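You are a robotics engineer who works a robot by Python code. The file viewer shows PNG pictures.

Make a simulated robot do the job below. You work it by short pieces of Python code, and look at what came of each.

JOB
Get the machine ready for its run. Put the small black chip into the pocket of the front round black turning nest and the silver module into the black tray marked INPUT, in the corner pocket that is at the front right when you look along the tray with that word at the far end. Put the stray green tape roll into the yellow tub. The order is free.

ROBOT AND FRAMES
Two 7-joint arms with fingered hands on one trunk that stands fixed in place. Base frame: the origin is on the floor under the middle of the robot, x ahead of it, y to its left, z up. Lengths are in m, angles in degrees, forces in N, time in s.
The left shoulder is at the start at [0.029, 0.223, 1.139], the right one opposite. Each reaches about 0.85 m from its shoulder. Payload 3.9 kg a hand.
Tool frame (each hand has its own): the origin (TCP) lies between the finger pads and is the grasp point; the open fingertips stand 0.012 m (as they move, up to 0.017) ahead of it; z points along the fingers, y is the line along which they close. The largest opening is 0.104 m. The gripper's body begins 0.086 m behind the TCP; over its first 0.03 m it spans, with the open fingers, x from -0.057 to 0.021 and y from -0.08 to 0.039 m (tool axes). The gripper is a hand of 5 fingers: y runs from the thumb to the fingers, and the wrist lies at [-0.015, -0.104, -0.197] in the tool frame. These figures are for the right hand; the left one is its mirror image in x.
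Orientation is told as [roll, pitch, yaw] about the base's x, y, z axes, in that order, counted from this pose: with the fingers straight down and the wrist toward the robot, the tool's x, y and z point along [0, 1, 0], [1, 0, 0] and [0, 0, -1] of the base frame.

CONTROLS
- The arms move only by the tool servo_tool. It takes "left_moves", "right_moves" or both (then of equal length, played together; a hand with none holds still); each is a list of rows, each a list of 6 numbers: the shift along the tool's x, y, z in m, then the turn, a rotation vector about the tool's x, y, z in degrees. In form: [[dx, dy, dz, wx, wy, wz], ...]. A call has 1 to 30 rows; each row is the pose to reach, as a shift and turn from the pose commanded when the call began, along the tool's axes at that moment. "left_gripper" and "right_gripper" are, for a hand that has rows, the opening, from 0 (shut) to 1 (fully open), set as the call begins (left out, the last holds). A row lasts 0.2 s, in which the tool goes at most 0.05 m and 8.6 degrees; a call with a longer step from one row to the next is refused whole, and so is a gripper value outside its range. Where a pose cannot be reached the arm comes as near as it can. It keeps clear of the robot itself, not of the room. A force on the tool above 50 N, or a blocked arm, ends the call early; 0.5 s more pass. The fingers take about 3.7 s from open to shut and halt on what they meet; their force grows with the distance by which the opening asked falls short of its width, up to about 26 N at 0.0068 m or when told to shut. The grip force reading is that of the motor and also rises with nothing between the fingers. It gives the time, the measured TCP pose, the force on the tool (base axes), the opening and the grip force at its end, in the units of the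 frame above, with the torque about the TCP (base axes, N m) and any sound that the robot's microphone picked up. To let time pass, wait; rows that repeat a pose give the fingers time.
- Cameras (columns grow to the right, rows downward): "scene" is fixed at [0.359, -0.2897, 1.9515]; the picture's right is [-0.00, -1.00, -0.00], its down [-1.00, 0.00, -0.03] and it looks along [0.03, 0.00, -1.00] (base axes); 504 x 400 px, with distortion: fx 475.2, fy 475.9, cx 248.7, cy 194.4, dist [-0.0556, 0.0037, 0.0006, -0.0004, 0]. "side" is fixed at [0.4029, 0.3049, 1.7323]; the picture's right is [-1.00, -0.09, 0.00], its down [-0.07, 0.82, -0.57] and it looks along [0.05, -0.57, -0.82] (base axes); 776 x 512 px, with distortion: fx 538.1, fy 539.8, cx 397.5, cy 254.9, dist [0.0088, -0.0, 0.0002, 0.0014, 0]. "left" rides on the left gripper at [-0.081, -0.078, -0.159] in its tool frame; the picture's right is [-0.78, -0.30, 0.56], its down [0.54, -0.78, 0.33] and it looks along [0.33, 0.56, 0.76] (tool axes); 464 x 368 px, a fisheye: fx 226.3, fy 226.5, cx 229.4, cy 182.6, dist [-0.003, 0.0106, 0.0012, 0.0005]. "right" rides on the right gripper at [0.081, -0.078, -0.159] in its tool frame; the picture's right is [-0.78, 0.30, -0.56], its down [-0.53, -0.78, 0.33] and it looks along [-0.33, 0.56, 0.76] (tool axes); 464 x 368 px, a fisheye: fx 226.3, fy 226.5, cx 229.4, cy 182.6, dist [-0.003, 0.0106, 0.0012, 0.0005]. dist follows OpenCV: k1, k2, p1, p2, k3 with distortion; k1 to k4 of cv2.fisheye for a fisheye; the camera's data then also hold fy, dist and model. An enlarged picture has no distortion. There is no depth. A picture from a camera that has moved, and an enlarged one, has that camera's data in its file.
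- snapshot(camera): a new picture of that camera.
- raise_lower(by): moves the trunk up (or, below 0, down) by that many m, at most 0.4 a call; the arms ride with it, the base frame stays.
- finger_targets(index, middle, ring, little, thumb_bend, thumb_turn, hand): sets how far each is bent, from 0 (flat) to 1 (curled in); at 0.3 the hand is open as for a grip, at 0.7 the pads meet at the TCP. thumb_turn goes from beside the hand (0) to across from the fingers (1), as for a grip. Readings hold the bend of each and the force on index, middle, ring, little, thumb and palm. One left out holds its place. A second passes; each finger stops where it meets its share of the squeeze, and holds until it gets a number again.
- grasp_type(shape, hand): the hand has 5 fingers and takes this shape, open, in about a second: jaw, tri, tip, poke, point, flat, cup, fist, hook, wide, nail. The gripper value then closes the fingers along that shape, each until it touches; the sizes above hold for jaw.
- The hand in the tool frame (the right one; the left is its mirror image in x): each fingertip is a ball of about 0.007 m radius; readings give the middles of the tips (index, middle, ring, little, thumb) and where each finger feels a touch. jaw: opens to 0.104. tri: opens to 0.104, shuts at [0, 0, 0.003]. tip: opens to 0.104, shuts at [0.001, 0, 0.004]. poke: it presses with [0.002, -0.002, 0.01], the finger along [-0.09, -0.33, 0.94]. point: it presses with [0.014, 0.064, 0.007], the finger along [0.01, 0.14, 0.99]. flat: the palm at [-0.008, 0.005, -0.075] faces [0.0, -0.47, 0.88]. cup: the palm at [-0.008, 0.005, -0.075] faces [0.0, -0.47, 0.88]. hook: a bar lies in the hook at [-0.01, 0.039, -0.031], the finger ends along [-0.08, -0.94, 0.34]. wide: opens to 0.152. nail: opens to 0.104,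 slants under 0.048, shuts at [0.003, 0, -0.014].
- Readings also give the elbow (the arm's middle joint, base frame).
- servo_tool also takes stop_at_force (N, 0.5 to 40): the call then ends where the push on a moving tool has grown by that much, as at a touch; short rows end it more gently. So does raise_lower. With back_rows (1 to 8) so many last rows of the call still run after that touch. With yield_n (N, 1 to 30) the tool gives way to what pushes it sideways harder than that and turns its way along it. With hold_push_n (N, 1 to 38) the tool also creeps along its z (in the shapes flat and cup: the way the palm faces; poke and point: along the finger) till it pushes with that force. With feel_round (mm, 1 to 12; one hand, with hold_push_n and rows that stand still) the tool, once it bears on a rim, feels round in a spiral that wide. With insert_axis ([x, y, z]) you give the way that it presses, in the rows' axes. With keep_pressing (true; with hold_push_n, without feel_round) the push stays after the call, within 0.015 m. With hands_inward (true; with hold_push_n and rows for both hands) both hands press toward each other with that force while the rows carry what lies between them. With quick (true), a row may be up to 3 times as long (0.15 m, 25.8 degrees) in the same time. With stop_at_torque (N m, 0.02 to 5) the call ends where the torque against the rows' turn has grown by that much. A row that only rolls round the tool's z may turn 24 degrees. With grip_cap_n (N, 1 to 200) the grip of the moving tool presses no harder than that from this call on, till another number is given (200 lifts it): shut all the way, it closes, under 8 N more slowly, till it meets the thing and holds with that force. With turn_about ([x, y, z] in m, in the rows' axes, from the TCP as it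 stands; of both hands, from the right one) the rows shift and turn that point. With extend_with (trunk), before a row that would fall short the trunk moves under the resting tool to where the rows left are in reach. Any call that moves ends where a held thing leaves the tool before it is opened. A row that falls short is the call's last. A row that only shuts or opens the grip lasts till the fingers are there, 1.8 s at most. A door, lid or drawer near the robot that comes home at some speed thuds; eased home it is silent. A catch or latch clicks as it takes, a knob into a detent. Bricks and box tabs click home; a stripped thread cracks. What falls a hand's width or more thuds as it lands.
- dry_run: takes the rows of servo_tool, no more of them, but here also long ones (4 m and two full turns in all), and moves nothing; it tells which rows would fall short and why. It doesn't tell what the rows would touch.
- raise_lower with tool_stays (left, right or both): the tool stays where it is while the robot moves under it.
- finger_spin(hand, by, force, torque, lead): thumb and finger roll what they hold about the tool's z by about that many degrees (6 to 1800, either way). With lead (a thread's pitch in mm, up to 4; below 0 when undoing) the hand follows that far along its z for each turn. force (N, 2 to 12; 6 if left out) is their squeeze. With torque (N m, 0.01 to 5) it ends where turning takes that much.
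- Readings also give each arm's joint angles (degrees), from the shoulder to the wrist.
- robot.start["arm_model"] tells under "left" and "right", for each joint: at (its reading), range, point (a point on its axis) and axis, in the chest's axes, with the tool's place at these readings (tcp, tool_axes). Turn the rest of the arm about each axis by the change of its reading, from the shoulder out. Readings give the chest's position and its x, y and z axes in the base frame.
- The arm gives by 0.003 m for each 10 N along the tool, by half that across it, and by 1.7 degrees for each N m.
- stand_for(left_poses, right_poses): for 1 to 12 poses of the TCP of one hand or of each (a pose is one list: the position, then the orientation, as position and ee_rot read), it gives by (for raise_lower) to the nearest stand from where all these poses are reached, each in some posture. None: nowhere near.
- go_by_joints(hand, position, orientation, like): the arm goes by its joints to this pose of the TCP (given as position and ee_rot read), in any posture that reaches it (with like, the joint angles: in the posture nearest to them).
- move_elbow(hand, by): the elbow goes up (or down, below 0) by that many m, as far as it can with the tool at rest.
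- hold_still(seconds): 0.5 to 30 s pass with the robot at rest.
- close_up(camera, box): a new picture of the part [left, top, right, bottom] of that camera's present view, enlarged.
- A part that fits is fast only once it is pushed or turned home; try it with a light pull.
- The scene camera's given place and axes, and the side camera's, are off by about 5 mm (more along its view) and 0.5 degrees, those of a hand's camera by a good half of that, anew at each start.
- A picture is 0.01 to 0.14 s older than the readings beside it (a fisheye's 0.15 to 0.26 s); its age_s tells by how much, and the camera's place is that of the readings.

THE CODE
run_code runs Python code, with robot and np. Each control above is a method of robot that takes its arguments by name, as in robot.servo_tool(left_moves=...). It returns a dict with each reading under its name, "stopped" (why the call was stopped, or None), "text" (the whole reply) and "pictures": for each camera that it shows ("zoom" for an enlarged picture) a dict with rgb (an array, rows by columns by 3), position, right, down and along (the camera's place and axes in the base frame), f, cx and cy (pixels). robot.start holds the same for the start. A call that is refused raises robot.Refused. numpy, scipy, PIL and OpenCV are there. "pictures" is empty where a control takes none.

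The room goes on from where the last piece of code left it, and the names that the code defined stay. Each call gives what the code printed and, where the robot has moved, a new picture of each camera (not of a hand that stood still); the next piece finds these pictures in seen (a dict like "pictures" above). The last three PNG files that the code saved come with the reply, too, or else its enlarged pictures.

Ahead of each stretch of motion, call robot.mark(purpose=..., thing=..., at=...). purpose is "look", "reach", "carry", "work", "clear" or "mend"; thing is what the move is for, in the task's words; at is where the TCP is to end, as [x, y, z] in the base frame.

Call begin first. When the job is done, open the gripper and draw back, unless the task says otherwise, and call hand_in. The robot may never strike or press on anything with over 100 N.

Request:
begin()

```text
The code runs in /workdir/runs/start0.
clock: 0.0
left_position: [0.3014, -0.0232, 1.2752]
left_ee_rot: [-0.1, 0.0, 0.1]
left_force: [-0.5, 0.2, -0.3]
left_ft_torque: [-0.03, -0.02, 0.0]
left_width: 0.1038
left_grasp_force: 0.0
left_shape: jaw
left_bend: [0.3, 0.3, 0.3, 0.3, 0.3, 0.97]
left_finger forces: [0.1, 0.0, 0.0, 0.0, 0.0, 0.1]
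left_fingertips: [[-0.0067, 0.0576, 0.0025], [0.0114, 0.0593, 0.004], [0.0285, 0.0595, -0.0005], [0.0425, 0.0568, -0.0192], [0.0002, -0.0587, 0.002]]
left_joint angles: [135.3, 10.7, -64.4, 99.4, 99.5, -115.2, 91.9]
left_elbow: [0.269, 0.2678, 1.3627]
right_position: [0.3284, -0.2873, 1.2706]
right_ee_rot: [0.1, 0.0, 0.0]
right_force: [0.2, -0.2, -0.4]
right_ft_torque: [-0.02, -0.03, 0.01]
right_width: 0.1036
right_grasp_force: 0.1
right_shape: jaw
right_bend: [0.3, 0.3, 0.3, 0.3, 0.3, 0.97]
right_finger forces: [0.0, 0.1, 0.0, 0.0, 0.1, 0.1]
right_fingertips: [[0.0065, 0.0574, 0.0027], [-0.0109, 0.0586, 0.0039], [-0.0279, 0.0589, 0.0003], [-0.0428, 0.0569, -0.0191], [0.0006, -0.0586, 0.0019]]
right_joint angles: [14.9, 128.5, 34.5, 110.9, -57.0, 80.5, -141.8]
right_elbow: [0.0057, -0.4706, 1.3535]
trunk travel left (down, up): [-0.257, 0.135]
chest position: [-0.0107, -0.0011, 1.1411]
chest axes: [[0.9978, -0.0001, -0.0664], [0.0002, 1.0, 0.0015], [0.0664, -0.0015, 0.9978]]
at 0 s; pictures: scene, right, left, side
```

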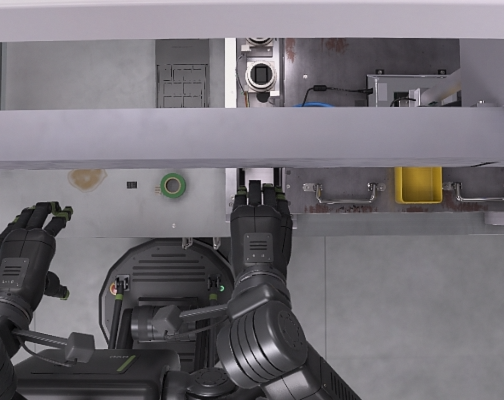

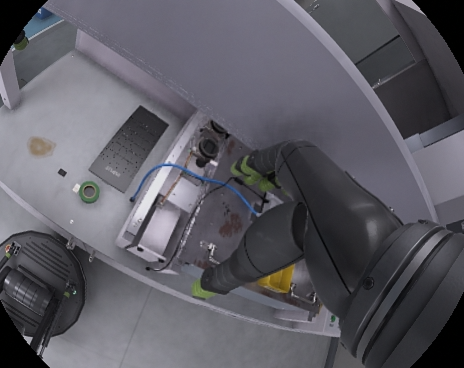

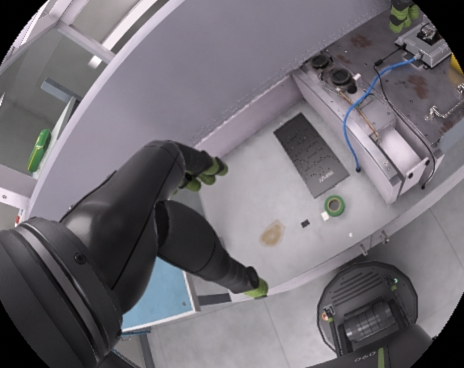

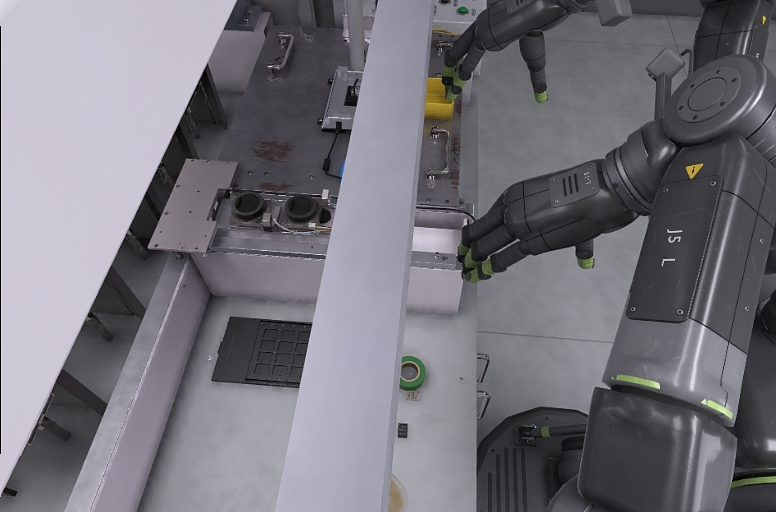

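```python
from PIL import Image
import json
S=robot.start
print({k:(v if k not in('pictures','text') else '...') for k,v in S.items()})
for k,p in S['pictures'].items():
    print(k,{a:b for a,b in p.items() if a!='rgb'})
def save(p,name,s=1):
    im=Image.fromarray(np.asarray(p['rgb']).astype(np.uint8))
    if s!=1: im=im.resize((im.width*s,im.height*s),Image.LANCZOS)
    im.save(name)
z1=robot.close_up(camera='scene',box=[110,150,210,230])
z2=robot.close_up(camera='side',box=[370,340,480,450])
z3=robot.close_up(camera='left',box=[260,105,380,245])
for z in (z1,z2,z3): print({a:(b if a!='rgb' else b.shape) for a,b in z['pictures']['zoom'].items()})
```

```text
{'stopped': None, 'text': '...', 'clock': 0.0, 'left_position': [0.3014, -0.0232, 1.2752], 'left_ee_rot': [-0.1, 0.0, 0.1], 'left_force': [-0.5, 0.2, -0.3], 'left_ft_torque': [-0.03, -0.02, 0.0], 'left_width': 0.1038, 'left_grasp_force': 0.0, 'left_shape': 'jaw', 'left_bend': [0.3, 0.3, 0.3, 0.3, 0.3, 0.97], 'left_finger forces': [0.1, 0.0, 0.0, 0.0, 0.0, 0.1], 'left_fingertips': [[-0.0067, 0.0576, 0.0025], [0.0114, 0.0593, 0.004], [0.0285, 0.0595, -0.0005], [0.0425, 0.0568, -0.0192], [0.0002, -0.0587, 0.002]], 'left_joint angles': [135.3, 10.7, -64.4, 99.4, 99.5, -115.2, 91.9], 'left_elbow': [0.269, 0.2678, 1.3627], 'right_position': [0.3284, -0.2873, 1.2706], 'right_ee_rot': [0.1, 0.0, 0.0], 'right_force': [0.2, -0.2, -0.4], 'right_ft_torque': [-0.02, -0.03, 0.01], 'right_width': 0.1036, 'right_grasp_force': 0.1, 'right_shape': 'jaw', 'right_bend': [0.3, 0.3, 0.3, 0.3, 0.3, 0.97], 'right_finger forces': [0.0, 0.1, 0.0, 0.0, 0.1, 0.1], 'right_fingertips': [[0.0065, 0.0574, 0.0027], [-0.0109, 0.0586, 0.0039], [-0.0279, 0.0589, 0.0003], [-0.0428, 0.0569, -0.0191], [0.0006, -0.0586, 0.0019]], 'right_joint angles':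 [14.9, 128.5, 34.5, 110.9, -57.0, 80.5, -141.8], 'right_elbow': [0.0057, -0.4706, 1.3535], 'trunk travel left (down, up)': [-0.257, 0.135], 'chest position': [-0.0107, -0.0011, 1.1411], 'chest axes': [[0.9978, -0.0001, -0.0664], [0.0002, 1.0, 0.0015], [0.0664, -0.0015, 0.9978]], 'pictures': '...', 'arm_model': {'left': {'at': [135.29, 10.68, -64.37, 99.41, 99.47, -115.17, 91.9], 'range': [[-66.0, 170.0], [-23.0, 147.0], [-147.0, 147.0], [2.0, 144.0], [-164.0, 164.0], [-115.0, 115.0], [-172.0, 172.0]], 'point': [[0.0403, 0.1552, 0.0004], [0.0403, 0.2248, 0.0003], [0.1082, 0.2431, 0.0689], [0.263, 0.2681, 0.2374], [0.2469, 0.1814, 0.2821], [0.1852, -0.0045, 0.3447], [0.2211, -0.0046, 0.3031]], 'axis': [[-0.0001, -1.0, 0.0015], [-0.7106, 0.0011, 0.7036], [-0.6915, -0.1863, -0.698], [0.697, -0.4261, -0.5768], [0.3004, 0.9039, -0.3046], [-0.7569, 0.0316, -0.6527], [-0.653, 0.0017, 0.7573]], 'slides': [False, False, False, False, False, False, False], 'tcp': [0.3023, -0.0199, 0.1548], 'tool_axes': [[-0.0001, 1.0, -0.0023], [0.9978, 0.0003, 0.0658], [0.0658, -0.0023, -0.9978]]}, 'right': {'at': [14.89, 128.54, 34.53, 110.95, -57.02, 80.53, -141.85], 'range': [[-66.0, 170.0], [-23.0, 147.0], [-147.0, 147.0], [2.0, 144.0], [-164.0, 164.0], [-115.0, 115.0], [-172.0, 172.0]], 'point': [[0.0402, -0.1518, 0.0008], [0.0402, -0.2213, 0.001], [0.0245, -0.2981, 0.0602], [0.0014, -0.4702, 0.2114], [0.0705, -0.4232, 0.2642], [0.2134, -0.2978, 0.3426], [0.2493, -0.2979, 0.301]], 'axis': [[-0.0001, -1.0, 0.0015], [-0.9665, -0.0003, -0.2567], [-0.16, -0.7813, 0.6033], [-0.7132, 0.5141, 0.4765], [0.6946, 0.6099, 0.3815], [-0.4675, 0.7857, -0.405], [0.6537, -0.0012, -0.7568]], 'slides': [False, False, False, False, False, False, False], 'tcp': [0.3307, -0.2831, 0.1527], 'tool_axes': [[0.0, 1.0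, -0.0016], [0.9978, 0.0001, 0.0666], [0.0666, -0.0016, -0.9978]]}}}
scene {'position': array([ 0.359 , -0.2897,  1.9515]), 'right': array([-2.e-04, -1.e+00, -6.e-04]), 'down': array([-9.995e-01,  2.000e-04, -3.030e-02]), 'along': array([ 3.030e-02,  6.000e-04, -9.995e-01]), 'f': 475.2, 'cx': 248.7, 'cy': 194.4, 'fy': 475.9, 'dist': array([-0.0556,  0.0037,  0.0006, -0.0004,  0.    ]), 'model': 'radial', 'age_s': 0.032}
right {'position': array([ 0.2505, -0.2069,  1.4298]), 'right': array([ 0.2975, -0.7765,  0.5555]), 'down': array([-0.7758, -0.5357, -0.3333]), 'along': array([ 0.5564, -0.3318, -0.7618]), 'f': 226.3, 'cx': 229.4, 'cy': 182.6, 'fy': 226.5, 'dist': array([-0.003 ,  0.0106,  0.0012,  0.0005]), 'model': 'fisheye', 'age_s': 0.247}
left {'position': array([ 0.2229, -0.1049,  1.4337]), 'right': array([-0.295 , -0.776 , -0.5575]), 'down': array([-0.7771,  0.5344, -0.3326]), 'along': array([ 0.5561,  0.3351, -0.7606]), 'f': 226.3, 'cx': 229.4, 'cy': 182.6, 'fy': 226.5, 'dist': array([-0.003 ,  0.0106,  0.0012,  0.0005]), 'model': 'fisheye', 'age_s': 0.198}
side {'position': array([0.4029, 0.3049, 1.7323]), 'right': array([-0.9958, -0.0912,  0.    ]), 'down': array([-0.0747,  0.816 , -0.5733]), 'along': array([ 0.0523, -0.5709, -0.8194]), 'f': 538.1, 'cx': 397.5, 'cy': 254.9, 'fy': 539.8, 'dist': array([ 0.0088, -0.    ,  0.0002,  0.0014,  0.    ]), 'model': 'radial', 'age_s': 0.019}
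{'position': array([ 0.359 , -0.2897,  1.9515]), 'right': array([-2.e-04, -1.e+00, -6.e-04]), 'down': array([-9.995e-01,  2.000e-04, -3.030e-02]), 'along': array([ 3.030e-02,  6.000e-04, -9.995e-01]), 'f': 2340.0, 'cx': 690.4, 'cy': 219.6, 'age_s': 0.032, 'rgb': (396, 504, 3)}
{'position': array([0.4029, 0.3049, 1.7323]), 'right': array([-0.9958, -0.0912,  0.    ]), 'down': array([-0.0747,  0.816 , -0.5733]), 'along': array([ 0.0523, -0.5709, -0.8194]), 'f': 2521.3, 'cx': 259.6, 'cy': -397.2, 'age_s': 0.019, 'rgb': (513, 776, 3)}
{'position': array([ 0.2229, -0.1049,  1.4337]), 'right': array([-0.295 , -0.776 , -0.5575]), 'down': array([-0.7771,  0.5344, -0.3326]), 'along': array([ 0.5561,  0.3351, -0.7606]), 'f': 611.7, 'cx': -61.8, 'cy': 259.0, 'age_s': 0.198, 'rgb': (464, 464, 3)}
at 0 s; pictures: 002_zoom.png, 003_zoom.png, 004_zoom.png
```

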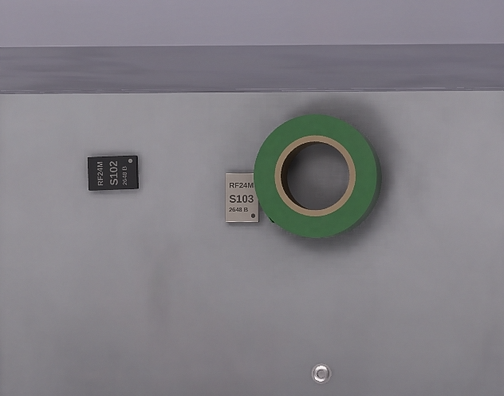

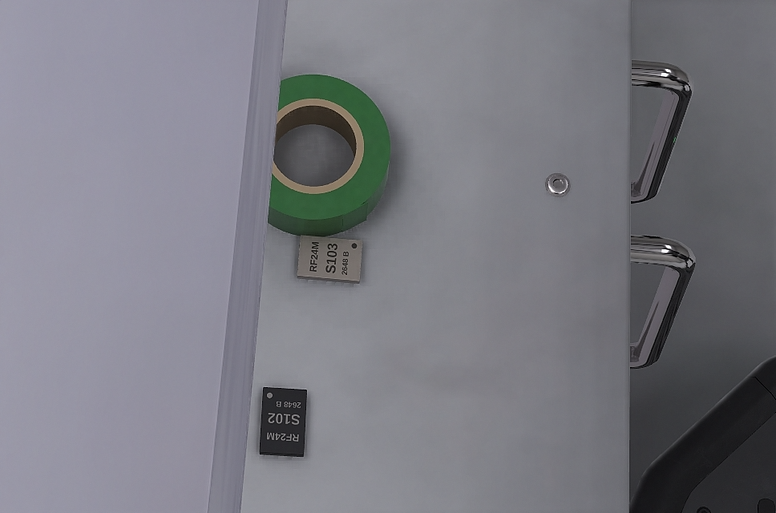

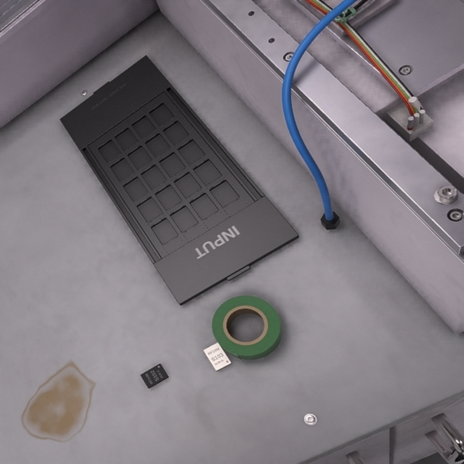

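```python
Z={}
Z['sc_parts']=z1['pictures']['zoom'];Z['sd_parts']=z2['pictures']['zoom'];Z['l_tray']=z3['pictures']['zoom']
def cu(name,cam,box):
    Z[name]=robot.close_up(camera=cam,box=box)['pictures']['zoom']
    return Z[name]
cu('sc_tray','scene',[140,32,236,112]);cu('sc_nest','scene',[220,32,304,112]);cu('sd_nest','side',[210,165,340,255])
```

```text
at 0 s; pictures: 005_zoom.png, 006_zoom.png, 007_zoom.png
```

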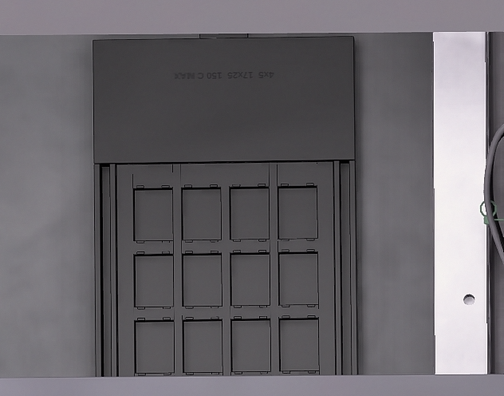

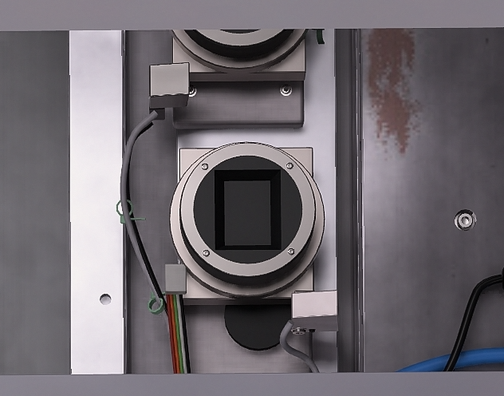

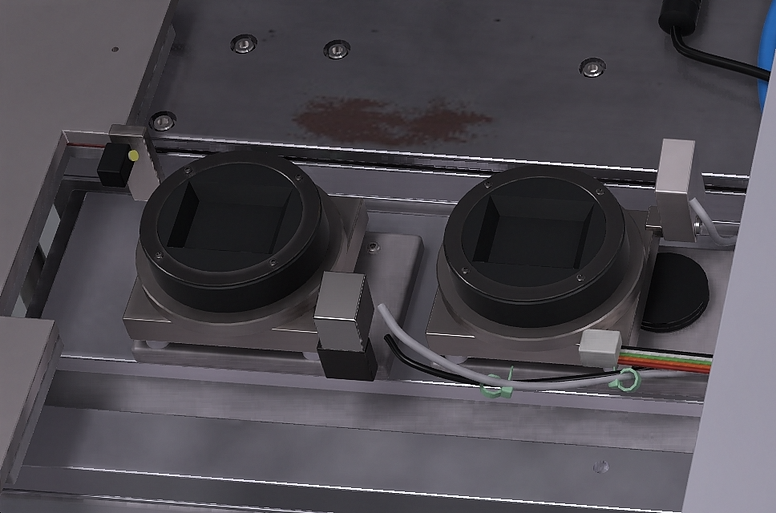

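```python
cu('sd_tray','side',[200,305,330,395]);cu('sc_tub','scene',[375,150,475,230]);cu('r_nest','right',[120,100,270,230])
```

```text
at 0 s; pictures: 008_zoom.png, 009_zoom.png, 010_zoom.png
```

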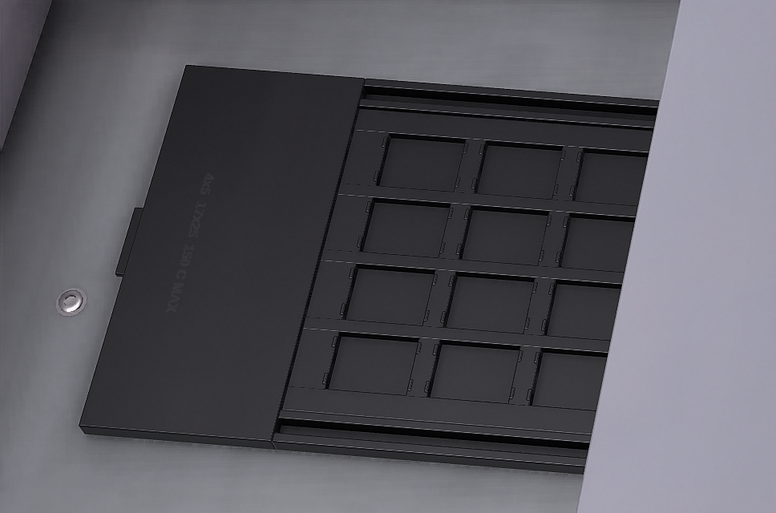

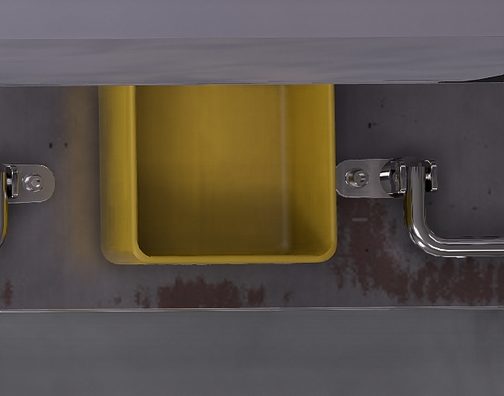

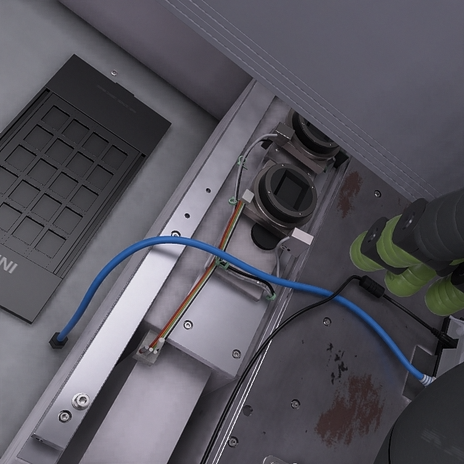

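```python
import cv2
from scipy.spatial.transform import Rotation as R
def Kof(p): return np.array([[p['f'],0,p['cx']],[0,p.get('fy',p['f']),p['cy']],[0,0,1.]])
def ray(p,u,v):
    K=Kof(p); pt=np.array([[[u,v]]],float)
    if p.get('model')=='fisheye':
        x=(u-K[0,2])/K[0,0]; y=(v-K[1,2])/K[1,1]; rd=np.hypot(x,y); k=p['dist']; th=rd
        for _ in range(30): th=rd/(1+k[0]*th**2+k[1]*th**4+k[2]*th**6+k[3]*th**8)
        d=np.array([np.sin(th)*x/rd,np.sin(th)*y/rd,np.cos(th)])
    elif p.get('dist') is not None:
        x,y=cv2.undistortPoints(pt,K,np.array(p['dist']))[0,0]; d=np.array([x,y,1])
    else: d=np.array([(u-K[0,2])/K[0,0],(v-K[1,2])/K[1,1],1])
    d=d[0]*np.array(p['right'])+d[1]*np.array(p['down'])+d[2]*np.array(p['along'])
    return np.array(p['position']),d/np.linalg.norm(d)
def proj(p,X):
    X=np.atleast_2d(np.array(X,float)); M=np.array([p['right'],p['down'],p['along']]).T
    c=np.linalg.solve(M,(X-p['position']).T).T; K=Kof(p)
    if p.get('model')=='fisheye':
        r=np.hypot(c[:,0],c[:,1]); th=np.arctan2(r,c[:,2]); k=p['dist']; rd=th*(1+k[0]*th**2+k[1]*th**4+k[2]*th**6+k[3]*th**8)
        return np.c_[K[0,0]*rd*c[:,0]/r+K[0,2],K[1,1]*rd*c[:,1]/r+K[1,2]]
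    d=np.array(p['dist']) if p.get('dist') is not None else np.zeros(5)
    return cv2.projectPoints(c,np.zeros(3),np.zeros(3),K,d)[0][:,0]
def tri(*obs):
    A=np.zeros((3,3));b=np.zeros(3);rs=[]
    for p,u,v in obs:
        o,d=ray(p,u,v);P=np.eye(3)-np.outer(d,d);A+=P;b+=P@o;rs.append((o,P))
    X=np.linalg.solve(A,b)
    return X.round(4),[round(float(np.linalg.norm(P@(X-o))),4) for o,P in rs]
def onz(p,u,v,z):
    o,d=ray(p,u,v);return (o+d*(z-o[2])/d[2]).round(4)
P0=S['pictures']
print('chip',tri((Z['sc_parts'],112,173),(Z['sd_parts'],283.5,421.5),(Z['l_tray'],154,376)))
print('chip',tri((Z['sc_parts'],112,173),(Z['sd_parts'],283.5,421.5)))
print('mod',tri((Z['sc_parts'],241.5,197.5),(Z['sd_parts'],330,258),(Z['l_tray'],217,356.5)))
print('tape',tri((Z['sc_parts'],315,175.5),(Z['sd_parts'],316,146),(Z['l_tray'],246,325)))
print('screw',tri((Z['sc_parts'],321,373),(Z['sd_parts'],557.5,184),(Z['l_tray'],310,419)))
print('tray far left',tri((Z['sc_tray'],92.5,40),(Z['sd_tray'],80,426),(Z['l_tray'],60,120)))
print('tray far right',tri((Z['sc_tray'],353.5,37),(Z['sd_tray'],186.5,65.5),(Z['l_tray'],146,55)))
print('pocket',tri((Z['sc_tray'],153,214),(Z['sd_tray'],373.5,365)))
print('nest',tri((Z['sc_nest'],247.5,209),(Z['sd_nest'],533,231),(Z['r_nest'],289,191)))
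```

```text
chip (array([0.4213, 0.0057, 0.7572]), [0.0023, 0.0016, 0.0035])
chip (array([0.4201, 0.007 , 0.7556]), [0.0009, 0.0009])
mod (array([ 0.4086, -0.0605,  0.7582]), [0.0021, 0.0018, 0.0035])
tape (array([ 0.4183, -0.1008,  0.7745]), [0.0016, 0.0024, 0.0038])
screw (array([ 0.319 , -0.101 ,  0.7555]), [0.0021, 0.002, 0.0037])
tray far left (array([ 0.789 , -0.0529,  0.7641]), [0.0016, 0.0011, 0.0023])
tray far right (array([ 0.7899, -0.1878,  0.7661]), [0.0011, 0.0017, 0.0024])
pocket (array([ 0.6982, -0.083 ,  0.761 ]), [0.0004, 0.0004])
nest (array([ 0.6381, -0.3137,  0.9782]), [0.0013, 0.0003, 0.0014])
at 0 s; pictures: none, as the robot has not moved
```

```python
save(P0['left'],'a.png',3);save(P0['right'],'b.png',3);save(P0['scene'],'c.png',3)
```

```text
at 0 s; pictures: a.png, b.png, c.png
```

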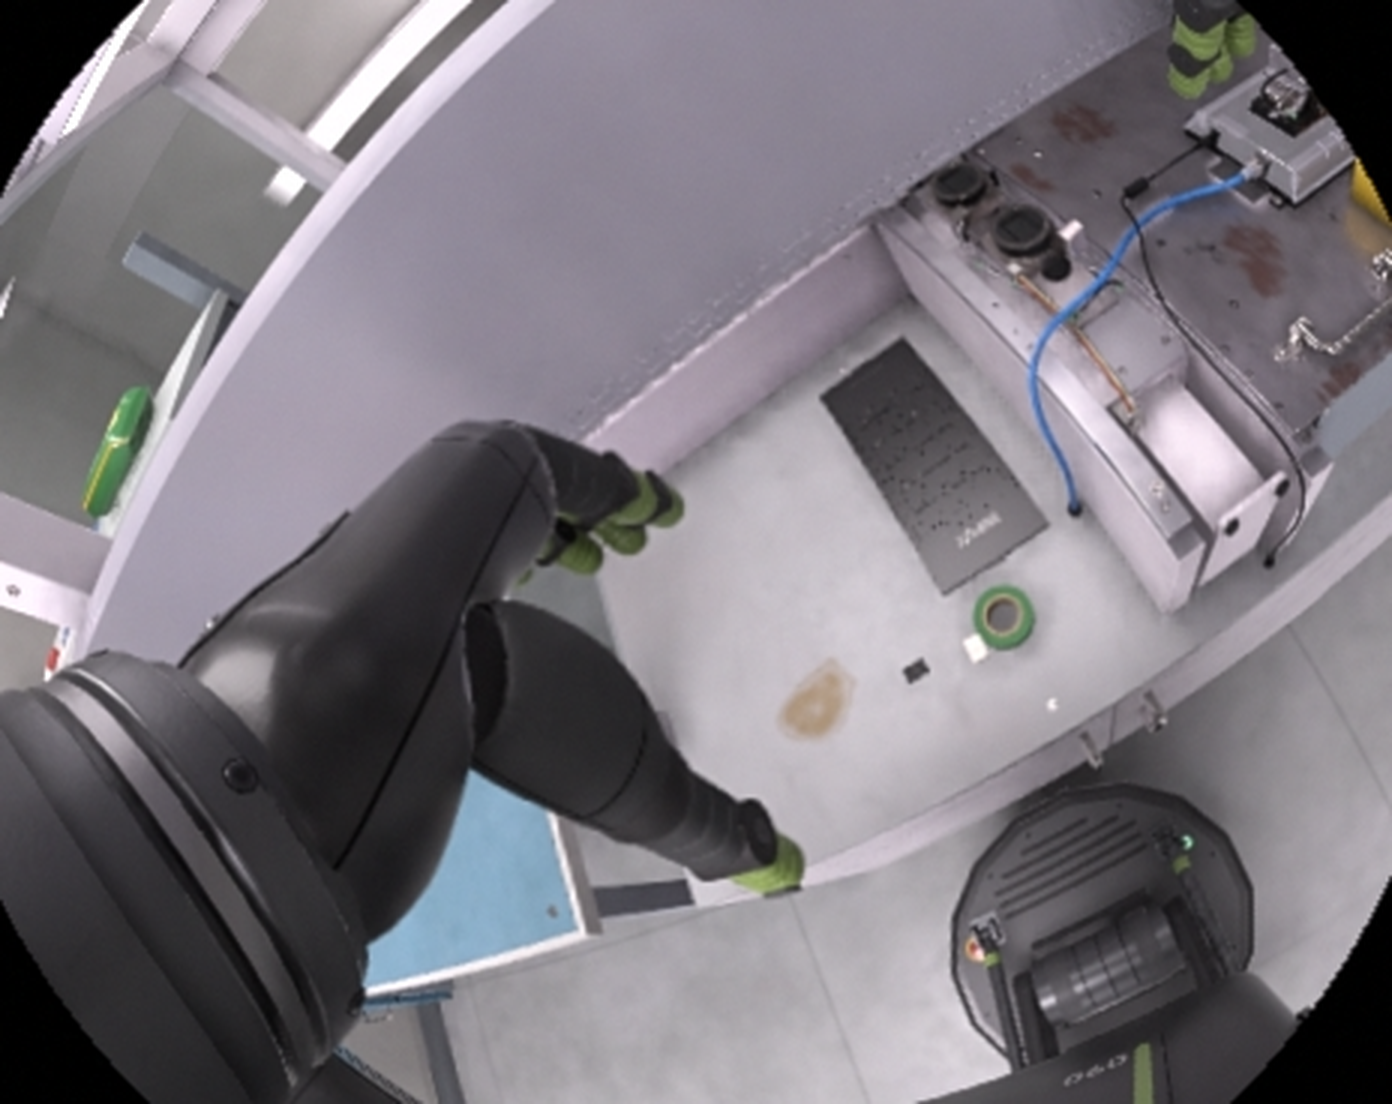

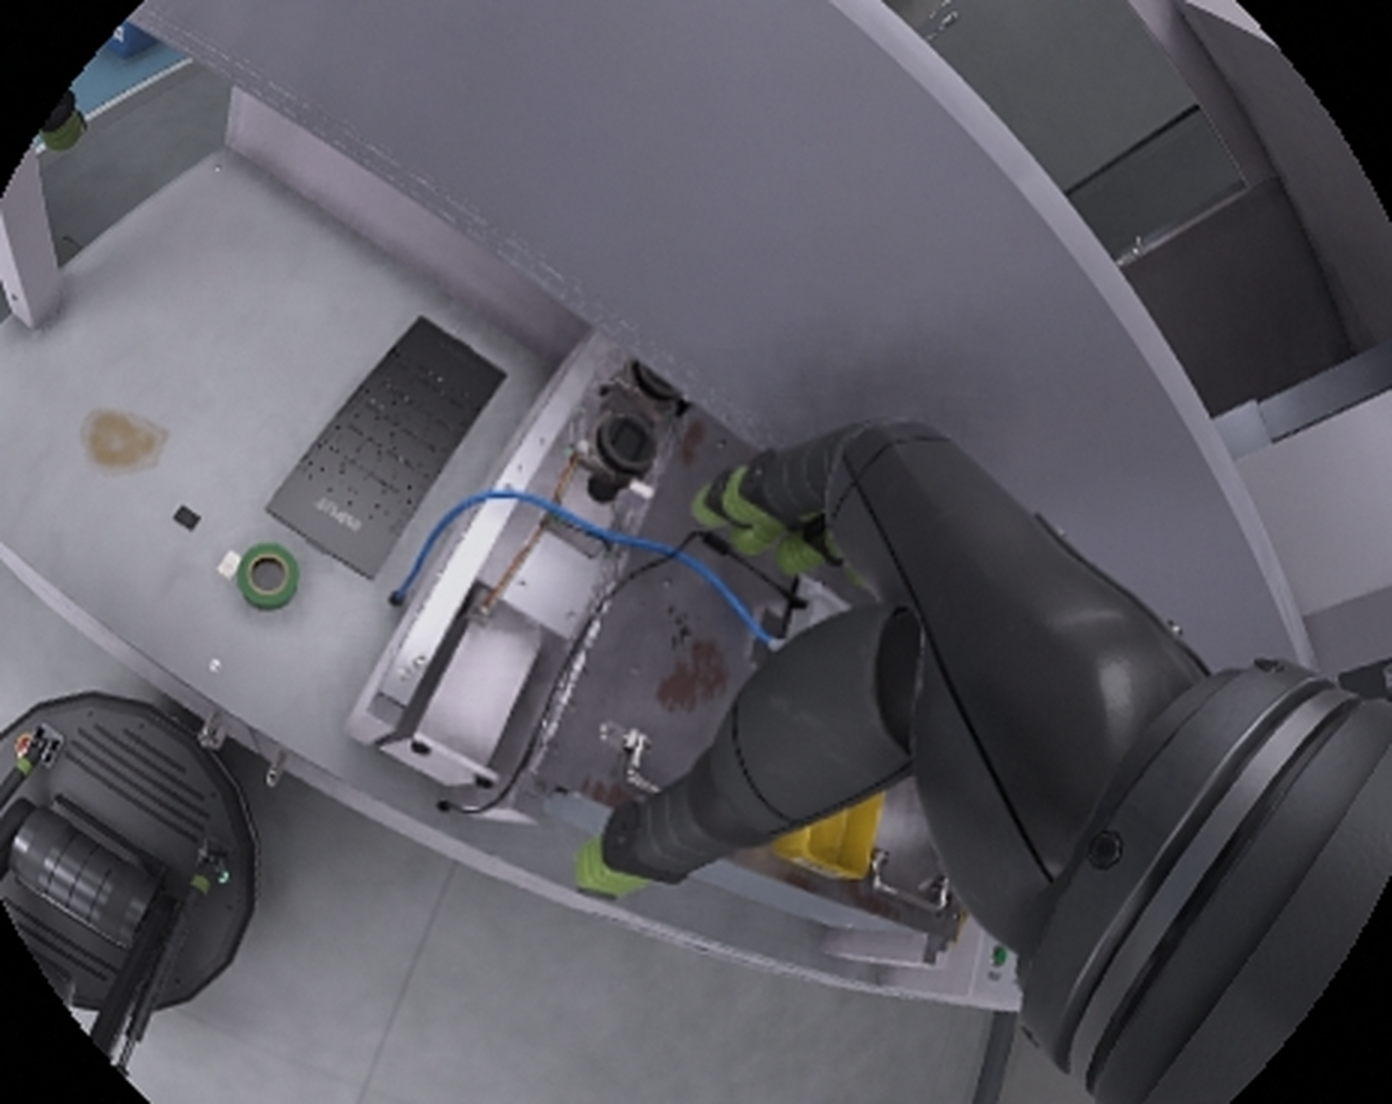

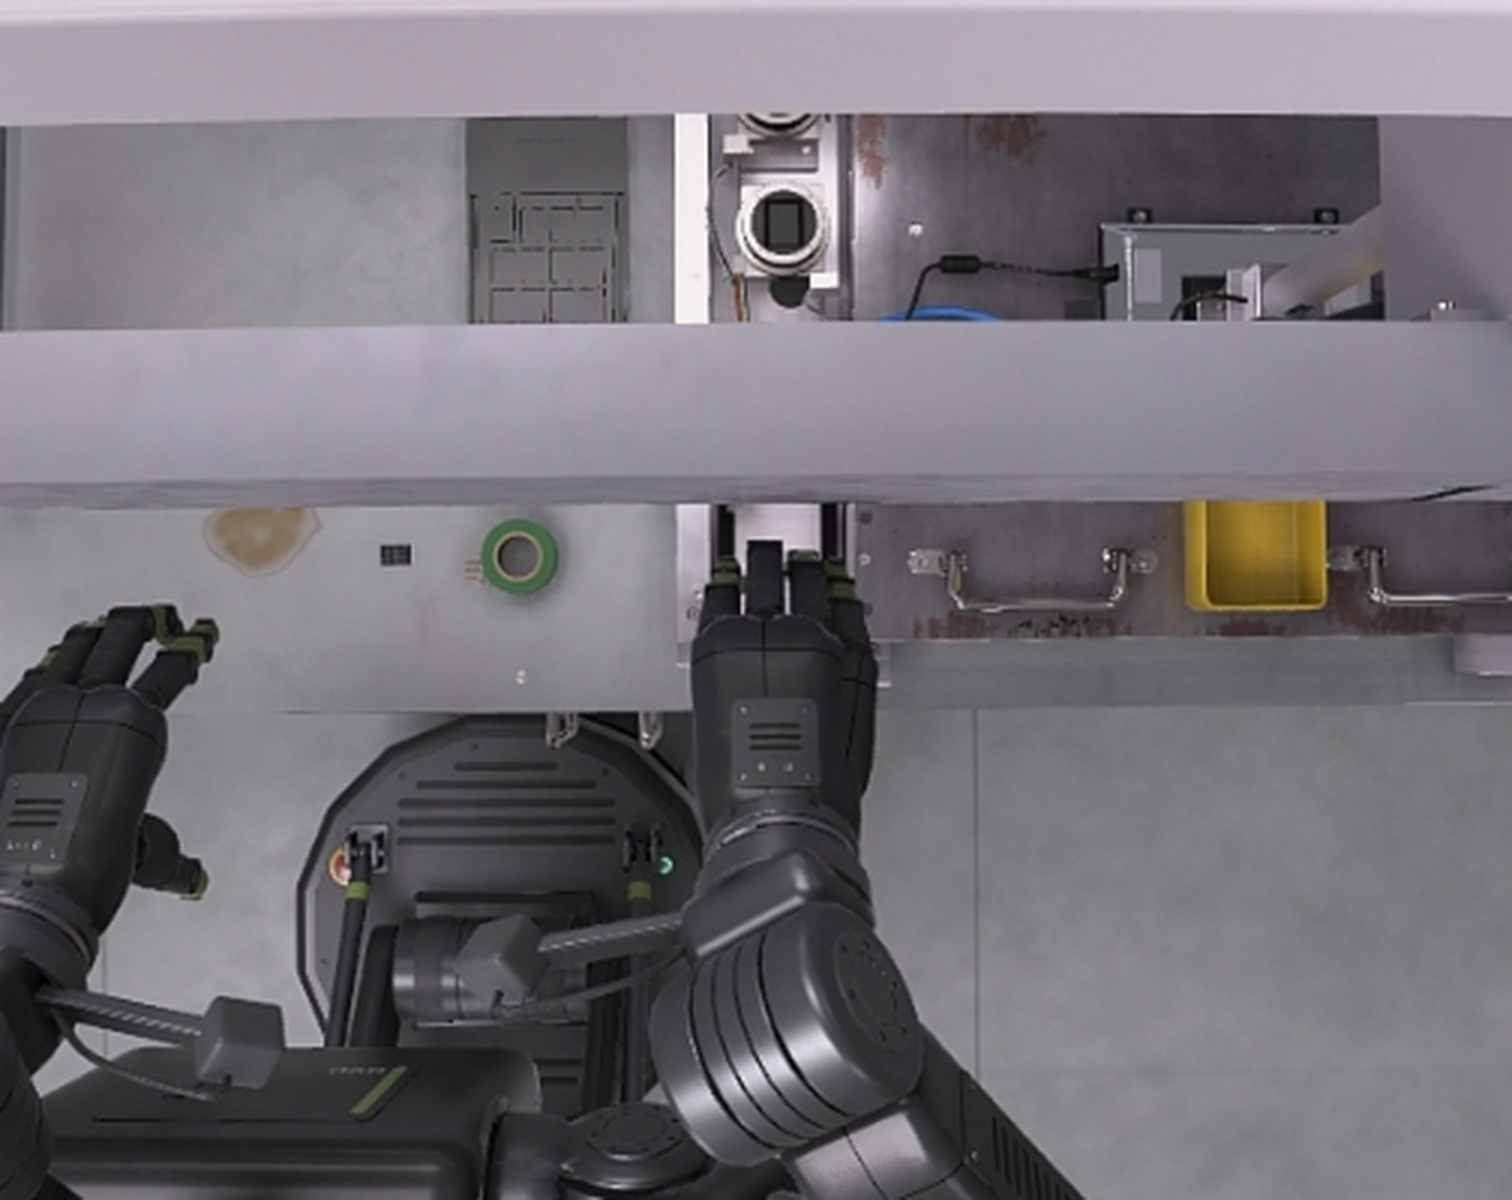

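```python
def xz(*obs):
    A=[];b=[]
    for p,u,v in obs:
        o,d=ray(p,u,v); n=np.array([-d[2],d[0]]);n/=np.linalg.norm(n);A.append(n);b.append(n@o[[0,2]])
        print('   ',o[[0,2]],np.degrees(np.arctan2(d[2],d[0])).round(1))
    X=np.linalg.lstsq(np.array(A),np.array(b),rcond=None)[0];return X.round(3),(np.array(A)@X-b).round(4)
L,Rr,SC,SD=P0['left'],P0['right'],P0['scene'],P0['side']
f3=lambda u,v:((u-1)/3,(v-1)/3)
print('lower near',xz((L,*f3(700,355)),(L,*f3(1100,72)),(Rr,*f3(400,195)),(Rr,*f3(740,428)),(SC,*f3(600,505)),(SD,403,350)))
print('upper near',xz((L,*f3(340,215)),(Rr,*f3(1050,215)),(SC,*f3(600,481)),(SD,398,350)))
print('upper far',xz((L,*f3(330,190)),(Rr,*f3(1065,195)),(SC,*f3(600,324)),(SD,307,350)))
print('back panel lower',xz((SC,*f3(600,115)),(SD,100,285)))
print('front of deck',onz(SC,*f3(400,712),.755))
cu('l_hose','left',[295,40,464,200]);cu('sd_tub','side',[400,50,490,140]);cu('r_tub','right',[190,220,340,330])
```

```text
[0.2229 1.4337] -40.8
    [0.2229 1.4337] -40.1
    [0.2505 1.4298] -43.4
    [0.2505 1.4298] -42.6
    [0.359  1.9515] -85.1
    [0.4029 1.7323] -88.2
lower near (array([0.418, 1.271]), array([ 0.0038,  0.0009, -0.0007, -0.0042,  0.0001,  0.0002]))
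    [0.2229 1.4337] -10.2
    [0.2505 1.4298] -9.5
    [0.359  1.9515] -84.1
    [0.4029 1.7323] -87.6
upper near (array([0.416, 1.4  ]), array([ 0.0016, -0.0016,  0.0005, -0.0005]))
    [0.2229 1.4337] -8.1
    [0.2505 1.4298] -7.3
    [0.359  1.9515] -77.9
    [0.4029 1.7323] -77.3
upper far (array([0.478, 1.399]), array([ 0.0016, -0.0016,  0.0002, -0.0002]))
    [0.359  1.9515] -69.9
    [0.4029 1.7323] -54.9
back panel lower (array([0.478, 1.625]), array([ 0., -0.]))
front of deck [0.2881 0.0027 0.755 ]
at 0 s; pictures: 011_zoom.png, 012_zoom.png, 013_zoom.png
```

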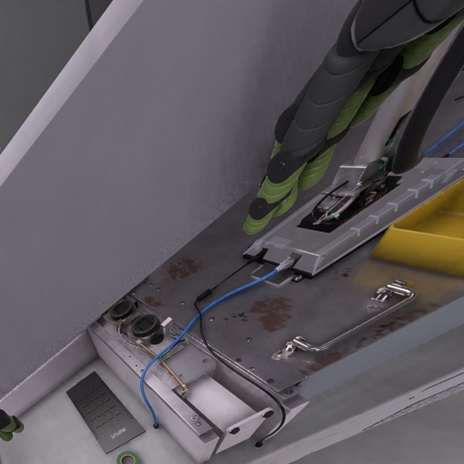

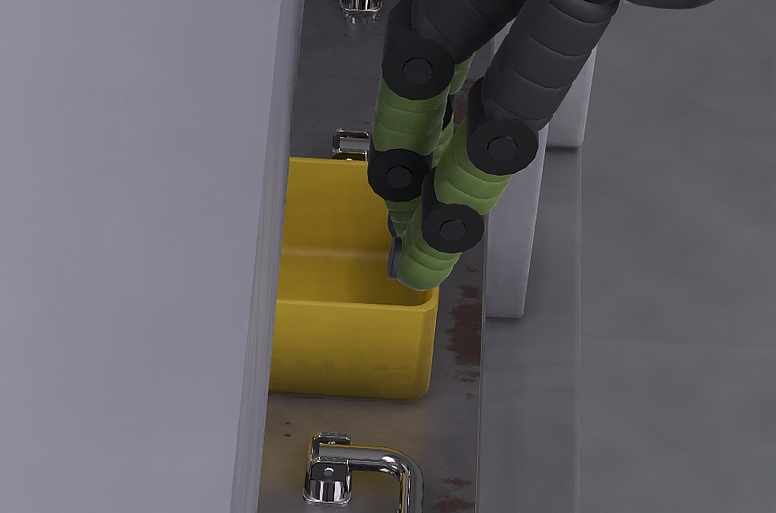

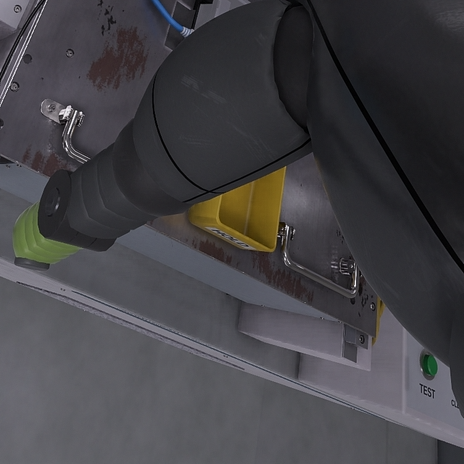

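```python
for hand,poses in [('right',[[0.638,-0.314,0.97,0,0,0]]),('right',[[0.638,-0.314,0.97,0,0,90]]),('left',[[0.638,-0.314,0.97,0,0,-90]]),
 ('right',[[0.698,-0.083,0.755,0,0,0]]),('left',[[0.698,-0.083,0.755,0,0,0]]),('left',[[0.698,-0.083,0.755,0,0,-90]]),
 ('left',[[0.409,-0.06,0.75,0,0,-90]]),('left',[[0.409,-0.06,0.75,0,0,0]]),('right',[[0.421,0.006,0.75,0,0,90]]),('right',[[0.421,0.006,0.75,0,0,0]]),('right',[[0.418,-0.1,0.765,0,0,0],[0.41,-0.64,0.96,0,0,0]])]:
    r=robot.stand_for(**{hand+'_poses':poses}); print(hand,poses,r['text'])
r=robot.dry_run(right_moves=[[0.1,0,0.2,0,0,0],[0.186,0.09,0.5,0,0,0]]);print({k:v for k,v in r.items()})
cu('sc_nest2','scene',[241,58,281,90]);cu('sd_nest2','side',[272,188,332,228]);cu('sc_pock','scene',[152,58,192,90])
```

```text
right [[0.638, -0.314, 0.97, 0, 0, 0]] by: -0.1
right [[0.638, -0.314, 0.97, 0, 0, 90]] by: None
left [[0.638, -0.314, 0.97, 0, 0, -90]] by: None
right [[0.698, -0.083, 0.755, 0, 0, 0]] by: -0.2
left [[0.698, -0.083, 0.755, 0, 0, 0]] by: -0.2
left [[0.698, -0.083, 0.755, 0, 0, -90]] by: None
left [[0.409, -0.06, 0.75, 0, 0, -90]] by: 0.0
left [[0.409, -0.06, 0.75, 0, 0, 0]] by: 0.0
right [[0.421, 0.006, 0.75, 0, 0, 90]] by: 0.0
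right [[0.421, 0.006, 0.75, 0, 0, 0]] by: 0.0
right [[0.418, -0.1, 0.765, 0, 0, 0], [0.41, -0.64, 0.96, 0, 0, 0]] by: 0.0
{'stopped': None, 'text': 'right hand would fall short: row 2 (row 2: joint 4 at its end (1 is at the shoulder); short by 0.314 m and 0.0 degrees; another posture of the arm reaches the last pose; with extend_with the robot looks for a place from which the rows are in reach)\nright fingertips at the last pose, as now bent (base frame): [[0.477, -0.093, 0.769], [0.478, -0.11, 0.768], [0.478, -0.127, 0.772], [0.476, -0.142, 0.791], [0.36, -0.099, 0.77]]', 'right hand would fall short': 'row 2 (row 2: joint 4 at its end (1 is at the shoulder); short by 0.314 m and 0.0 degrees; another posture of the arm reaches the last pose; with extend_with the robot looks for a place from which the rows are in reach)', 'right fingertips at the last pose, as now bent (base frame)': [[0.477, -0.093, 0.769], [0.478, -0.11, 0.768], [0.478, -0.127, 0.772], [0.476, -0.142, 0.791], [0.36, -0.099, 0.77]], 'pictures': {}}
at 0 s; pictures: scene, side, 026_zoom.png, 027_zoom.png, 028_zoom.png
```

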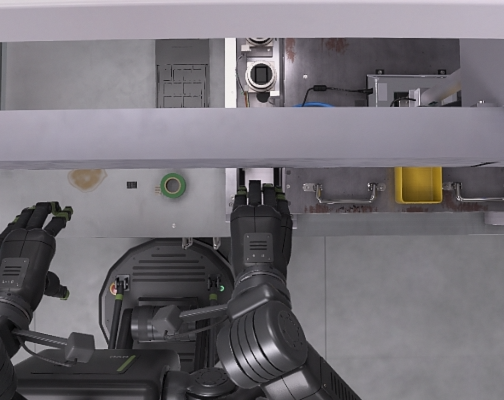

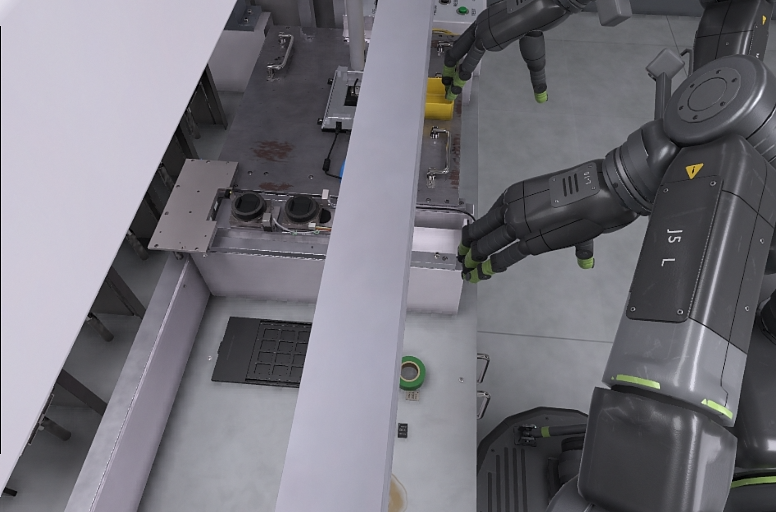

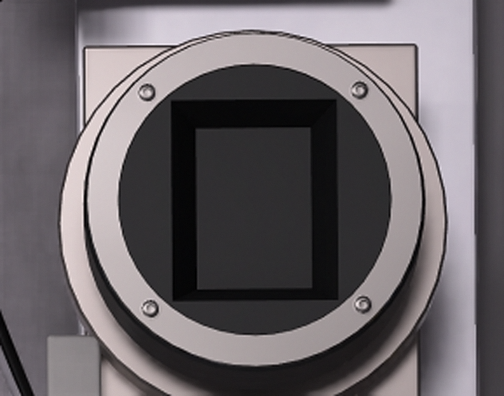

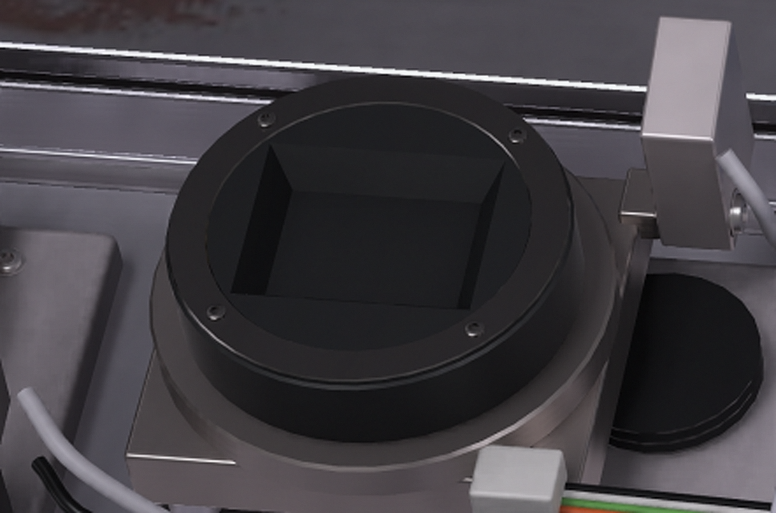

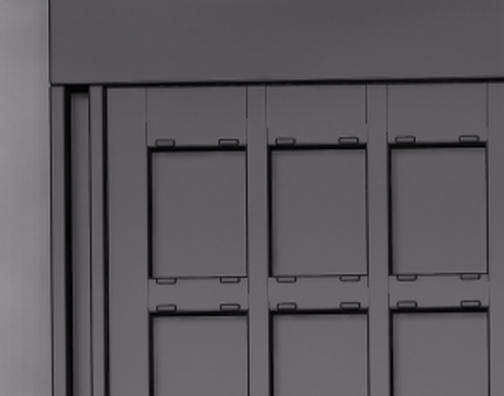

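```python
a,b=Z['sc_nest2'],Z['sd_nest2']
for n,(p,q) in {'top FL':((171.5,99.5),(231,292.5)),'top FR':((336.5,99),(271,143)),'top NR':((338.5,299),(505,158)),'top NL':((173.5,300.5),(470,309)),'bot FR':((311,127),(292,190)),'bot NR':((312.5,289),(481,203)),
 'sFL':((147,92),(215,312)),'sFR':((360,90),(266.5,119)),'sNR':((363,304),(517,134)),'sNL':((150.5,308),(475,328.5))}.items():
    print(n,tri((a,*p),(b,*q)))
for p in [(195.5,127.5),(311,127),(312.5,289),(197.5,289.5)]: print(onz(a,*p,0.973))
a=Z['sc_pock']
for p in [(147.5,146.5),(246.5,145.5),(247.5,277),(149,278)]: print('pock',onz(a,*p,0.762))
a=cu('sc_chip','scene',[118,174,146,196]);b=cu('sc_mod','scene',[146,170,190,204]);c=cu('sd_cm','side',[385,384,445,442])
```

```text
top FL (array([ 0.6552, -0.3012,  0.9761]), [0.0001, 0.0001])
top FR (array([ 0.6553, -0.3291,  0.9761]), [0.0001, 0.0001])
top NR (array([ 0.6212, -0.3294,  0.9761]), [0.0, 0.0])
top NL (array([ 0.6211, -0.3015,  0.9759]), [0.0, 0.0])
bot FR (array([ 0.6521, -0.325 ,  0.9709]), [0.0, 0.0])
bot NR (array([ 0.6245, -0.3252,  0.9707]), [0.0001, 0.0001])
sFL (array([ 0.6565, -0.297 ,  0.9767]), [0.0, 0.0])
sFR (array([ 0.6567, -0.3331,  0.9767]), [0.0001, 0.0001])
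sNR (array([ 0.6202, -0.3335,  0.9767]), [0.0001, 0.0001])
sNL (array([ 0.6196, -0.2976,  0.9764]), [0.0001, 0.0001])
[ 0.6515 -0.3053  0.973 ]
[ 0.6515 -0.3249  0.973 ]
[ 0.6238 -0.3251  0.973 ]
[ 0.6237 -0.3056  0.973 ]
pock [ 0.7112 -0.0727  0.762 ]
pock [ 0.7114 -0.0932  0.762 ]
pock [ 0.6838 -0.0936  0.762 ]
pock [ 0.6836 -0.0731  0.762 ]
at 0 s; pictures: 030_zoom.png, 031_zoom.png, 032_zoom.png
```

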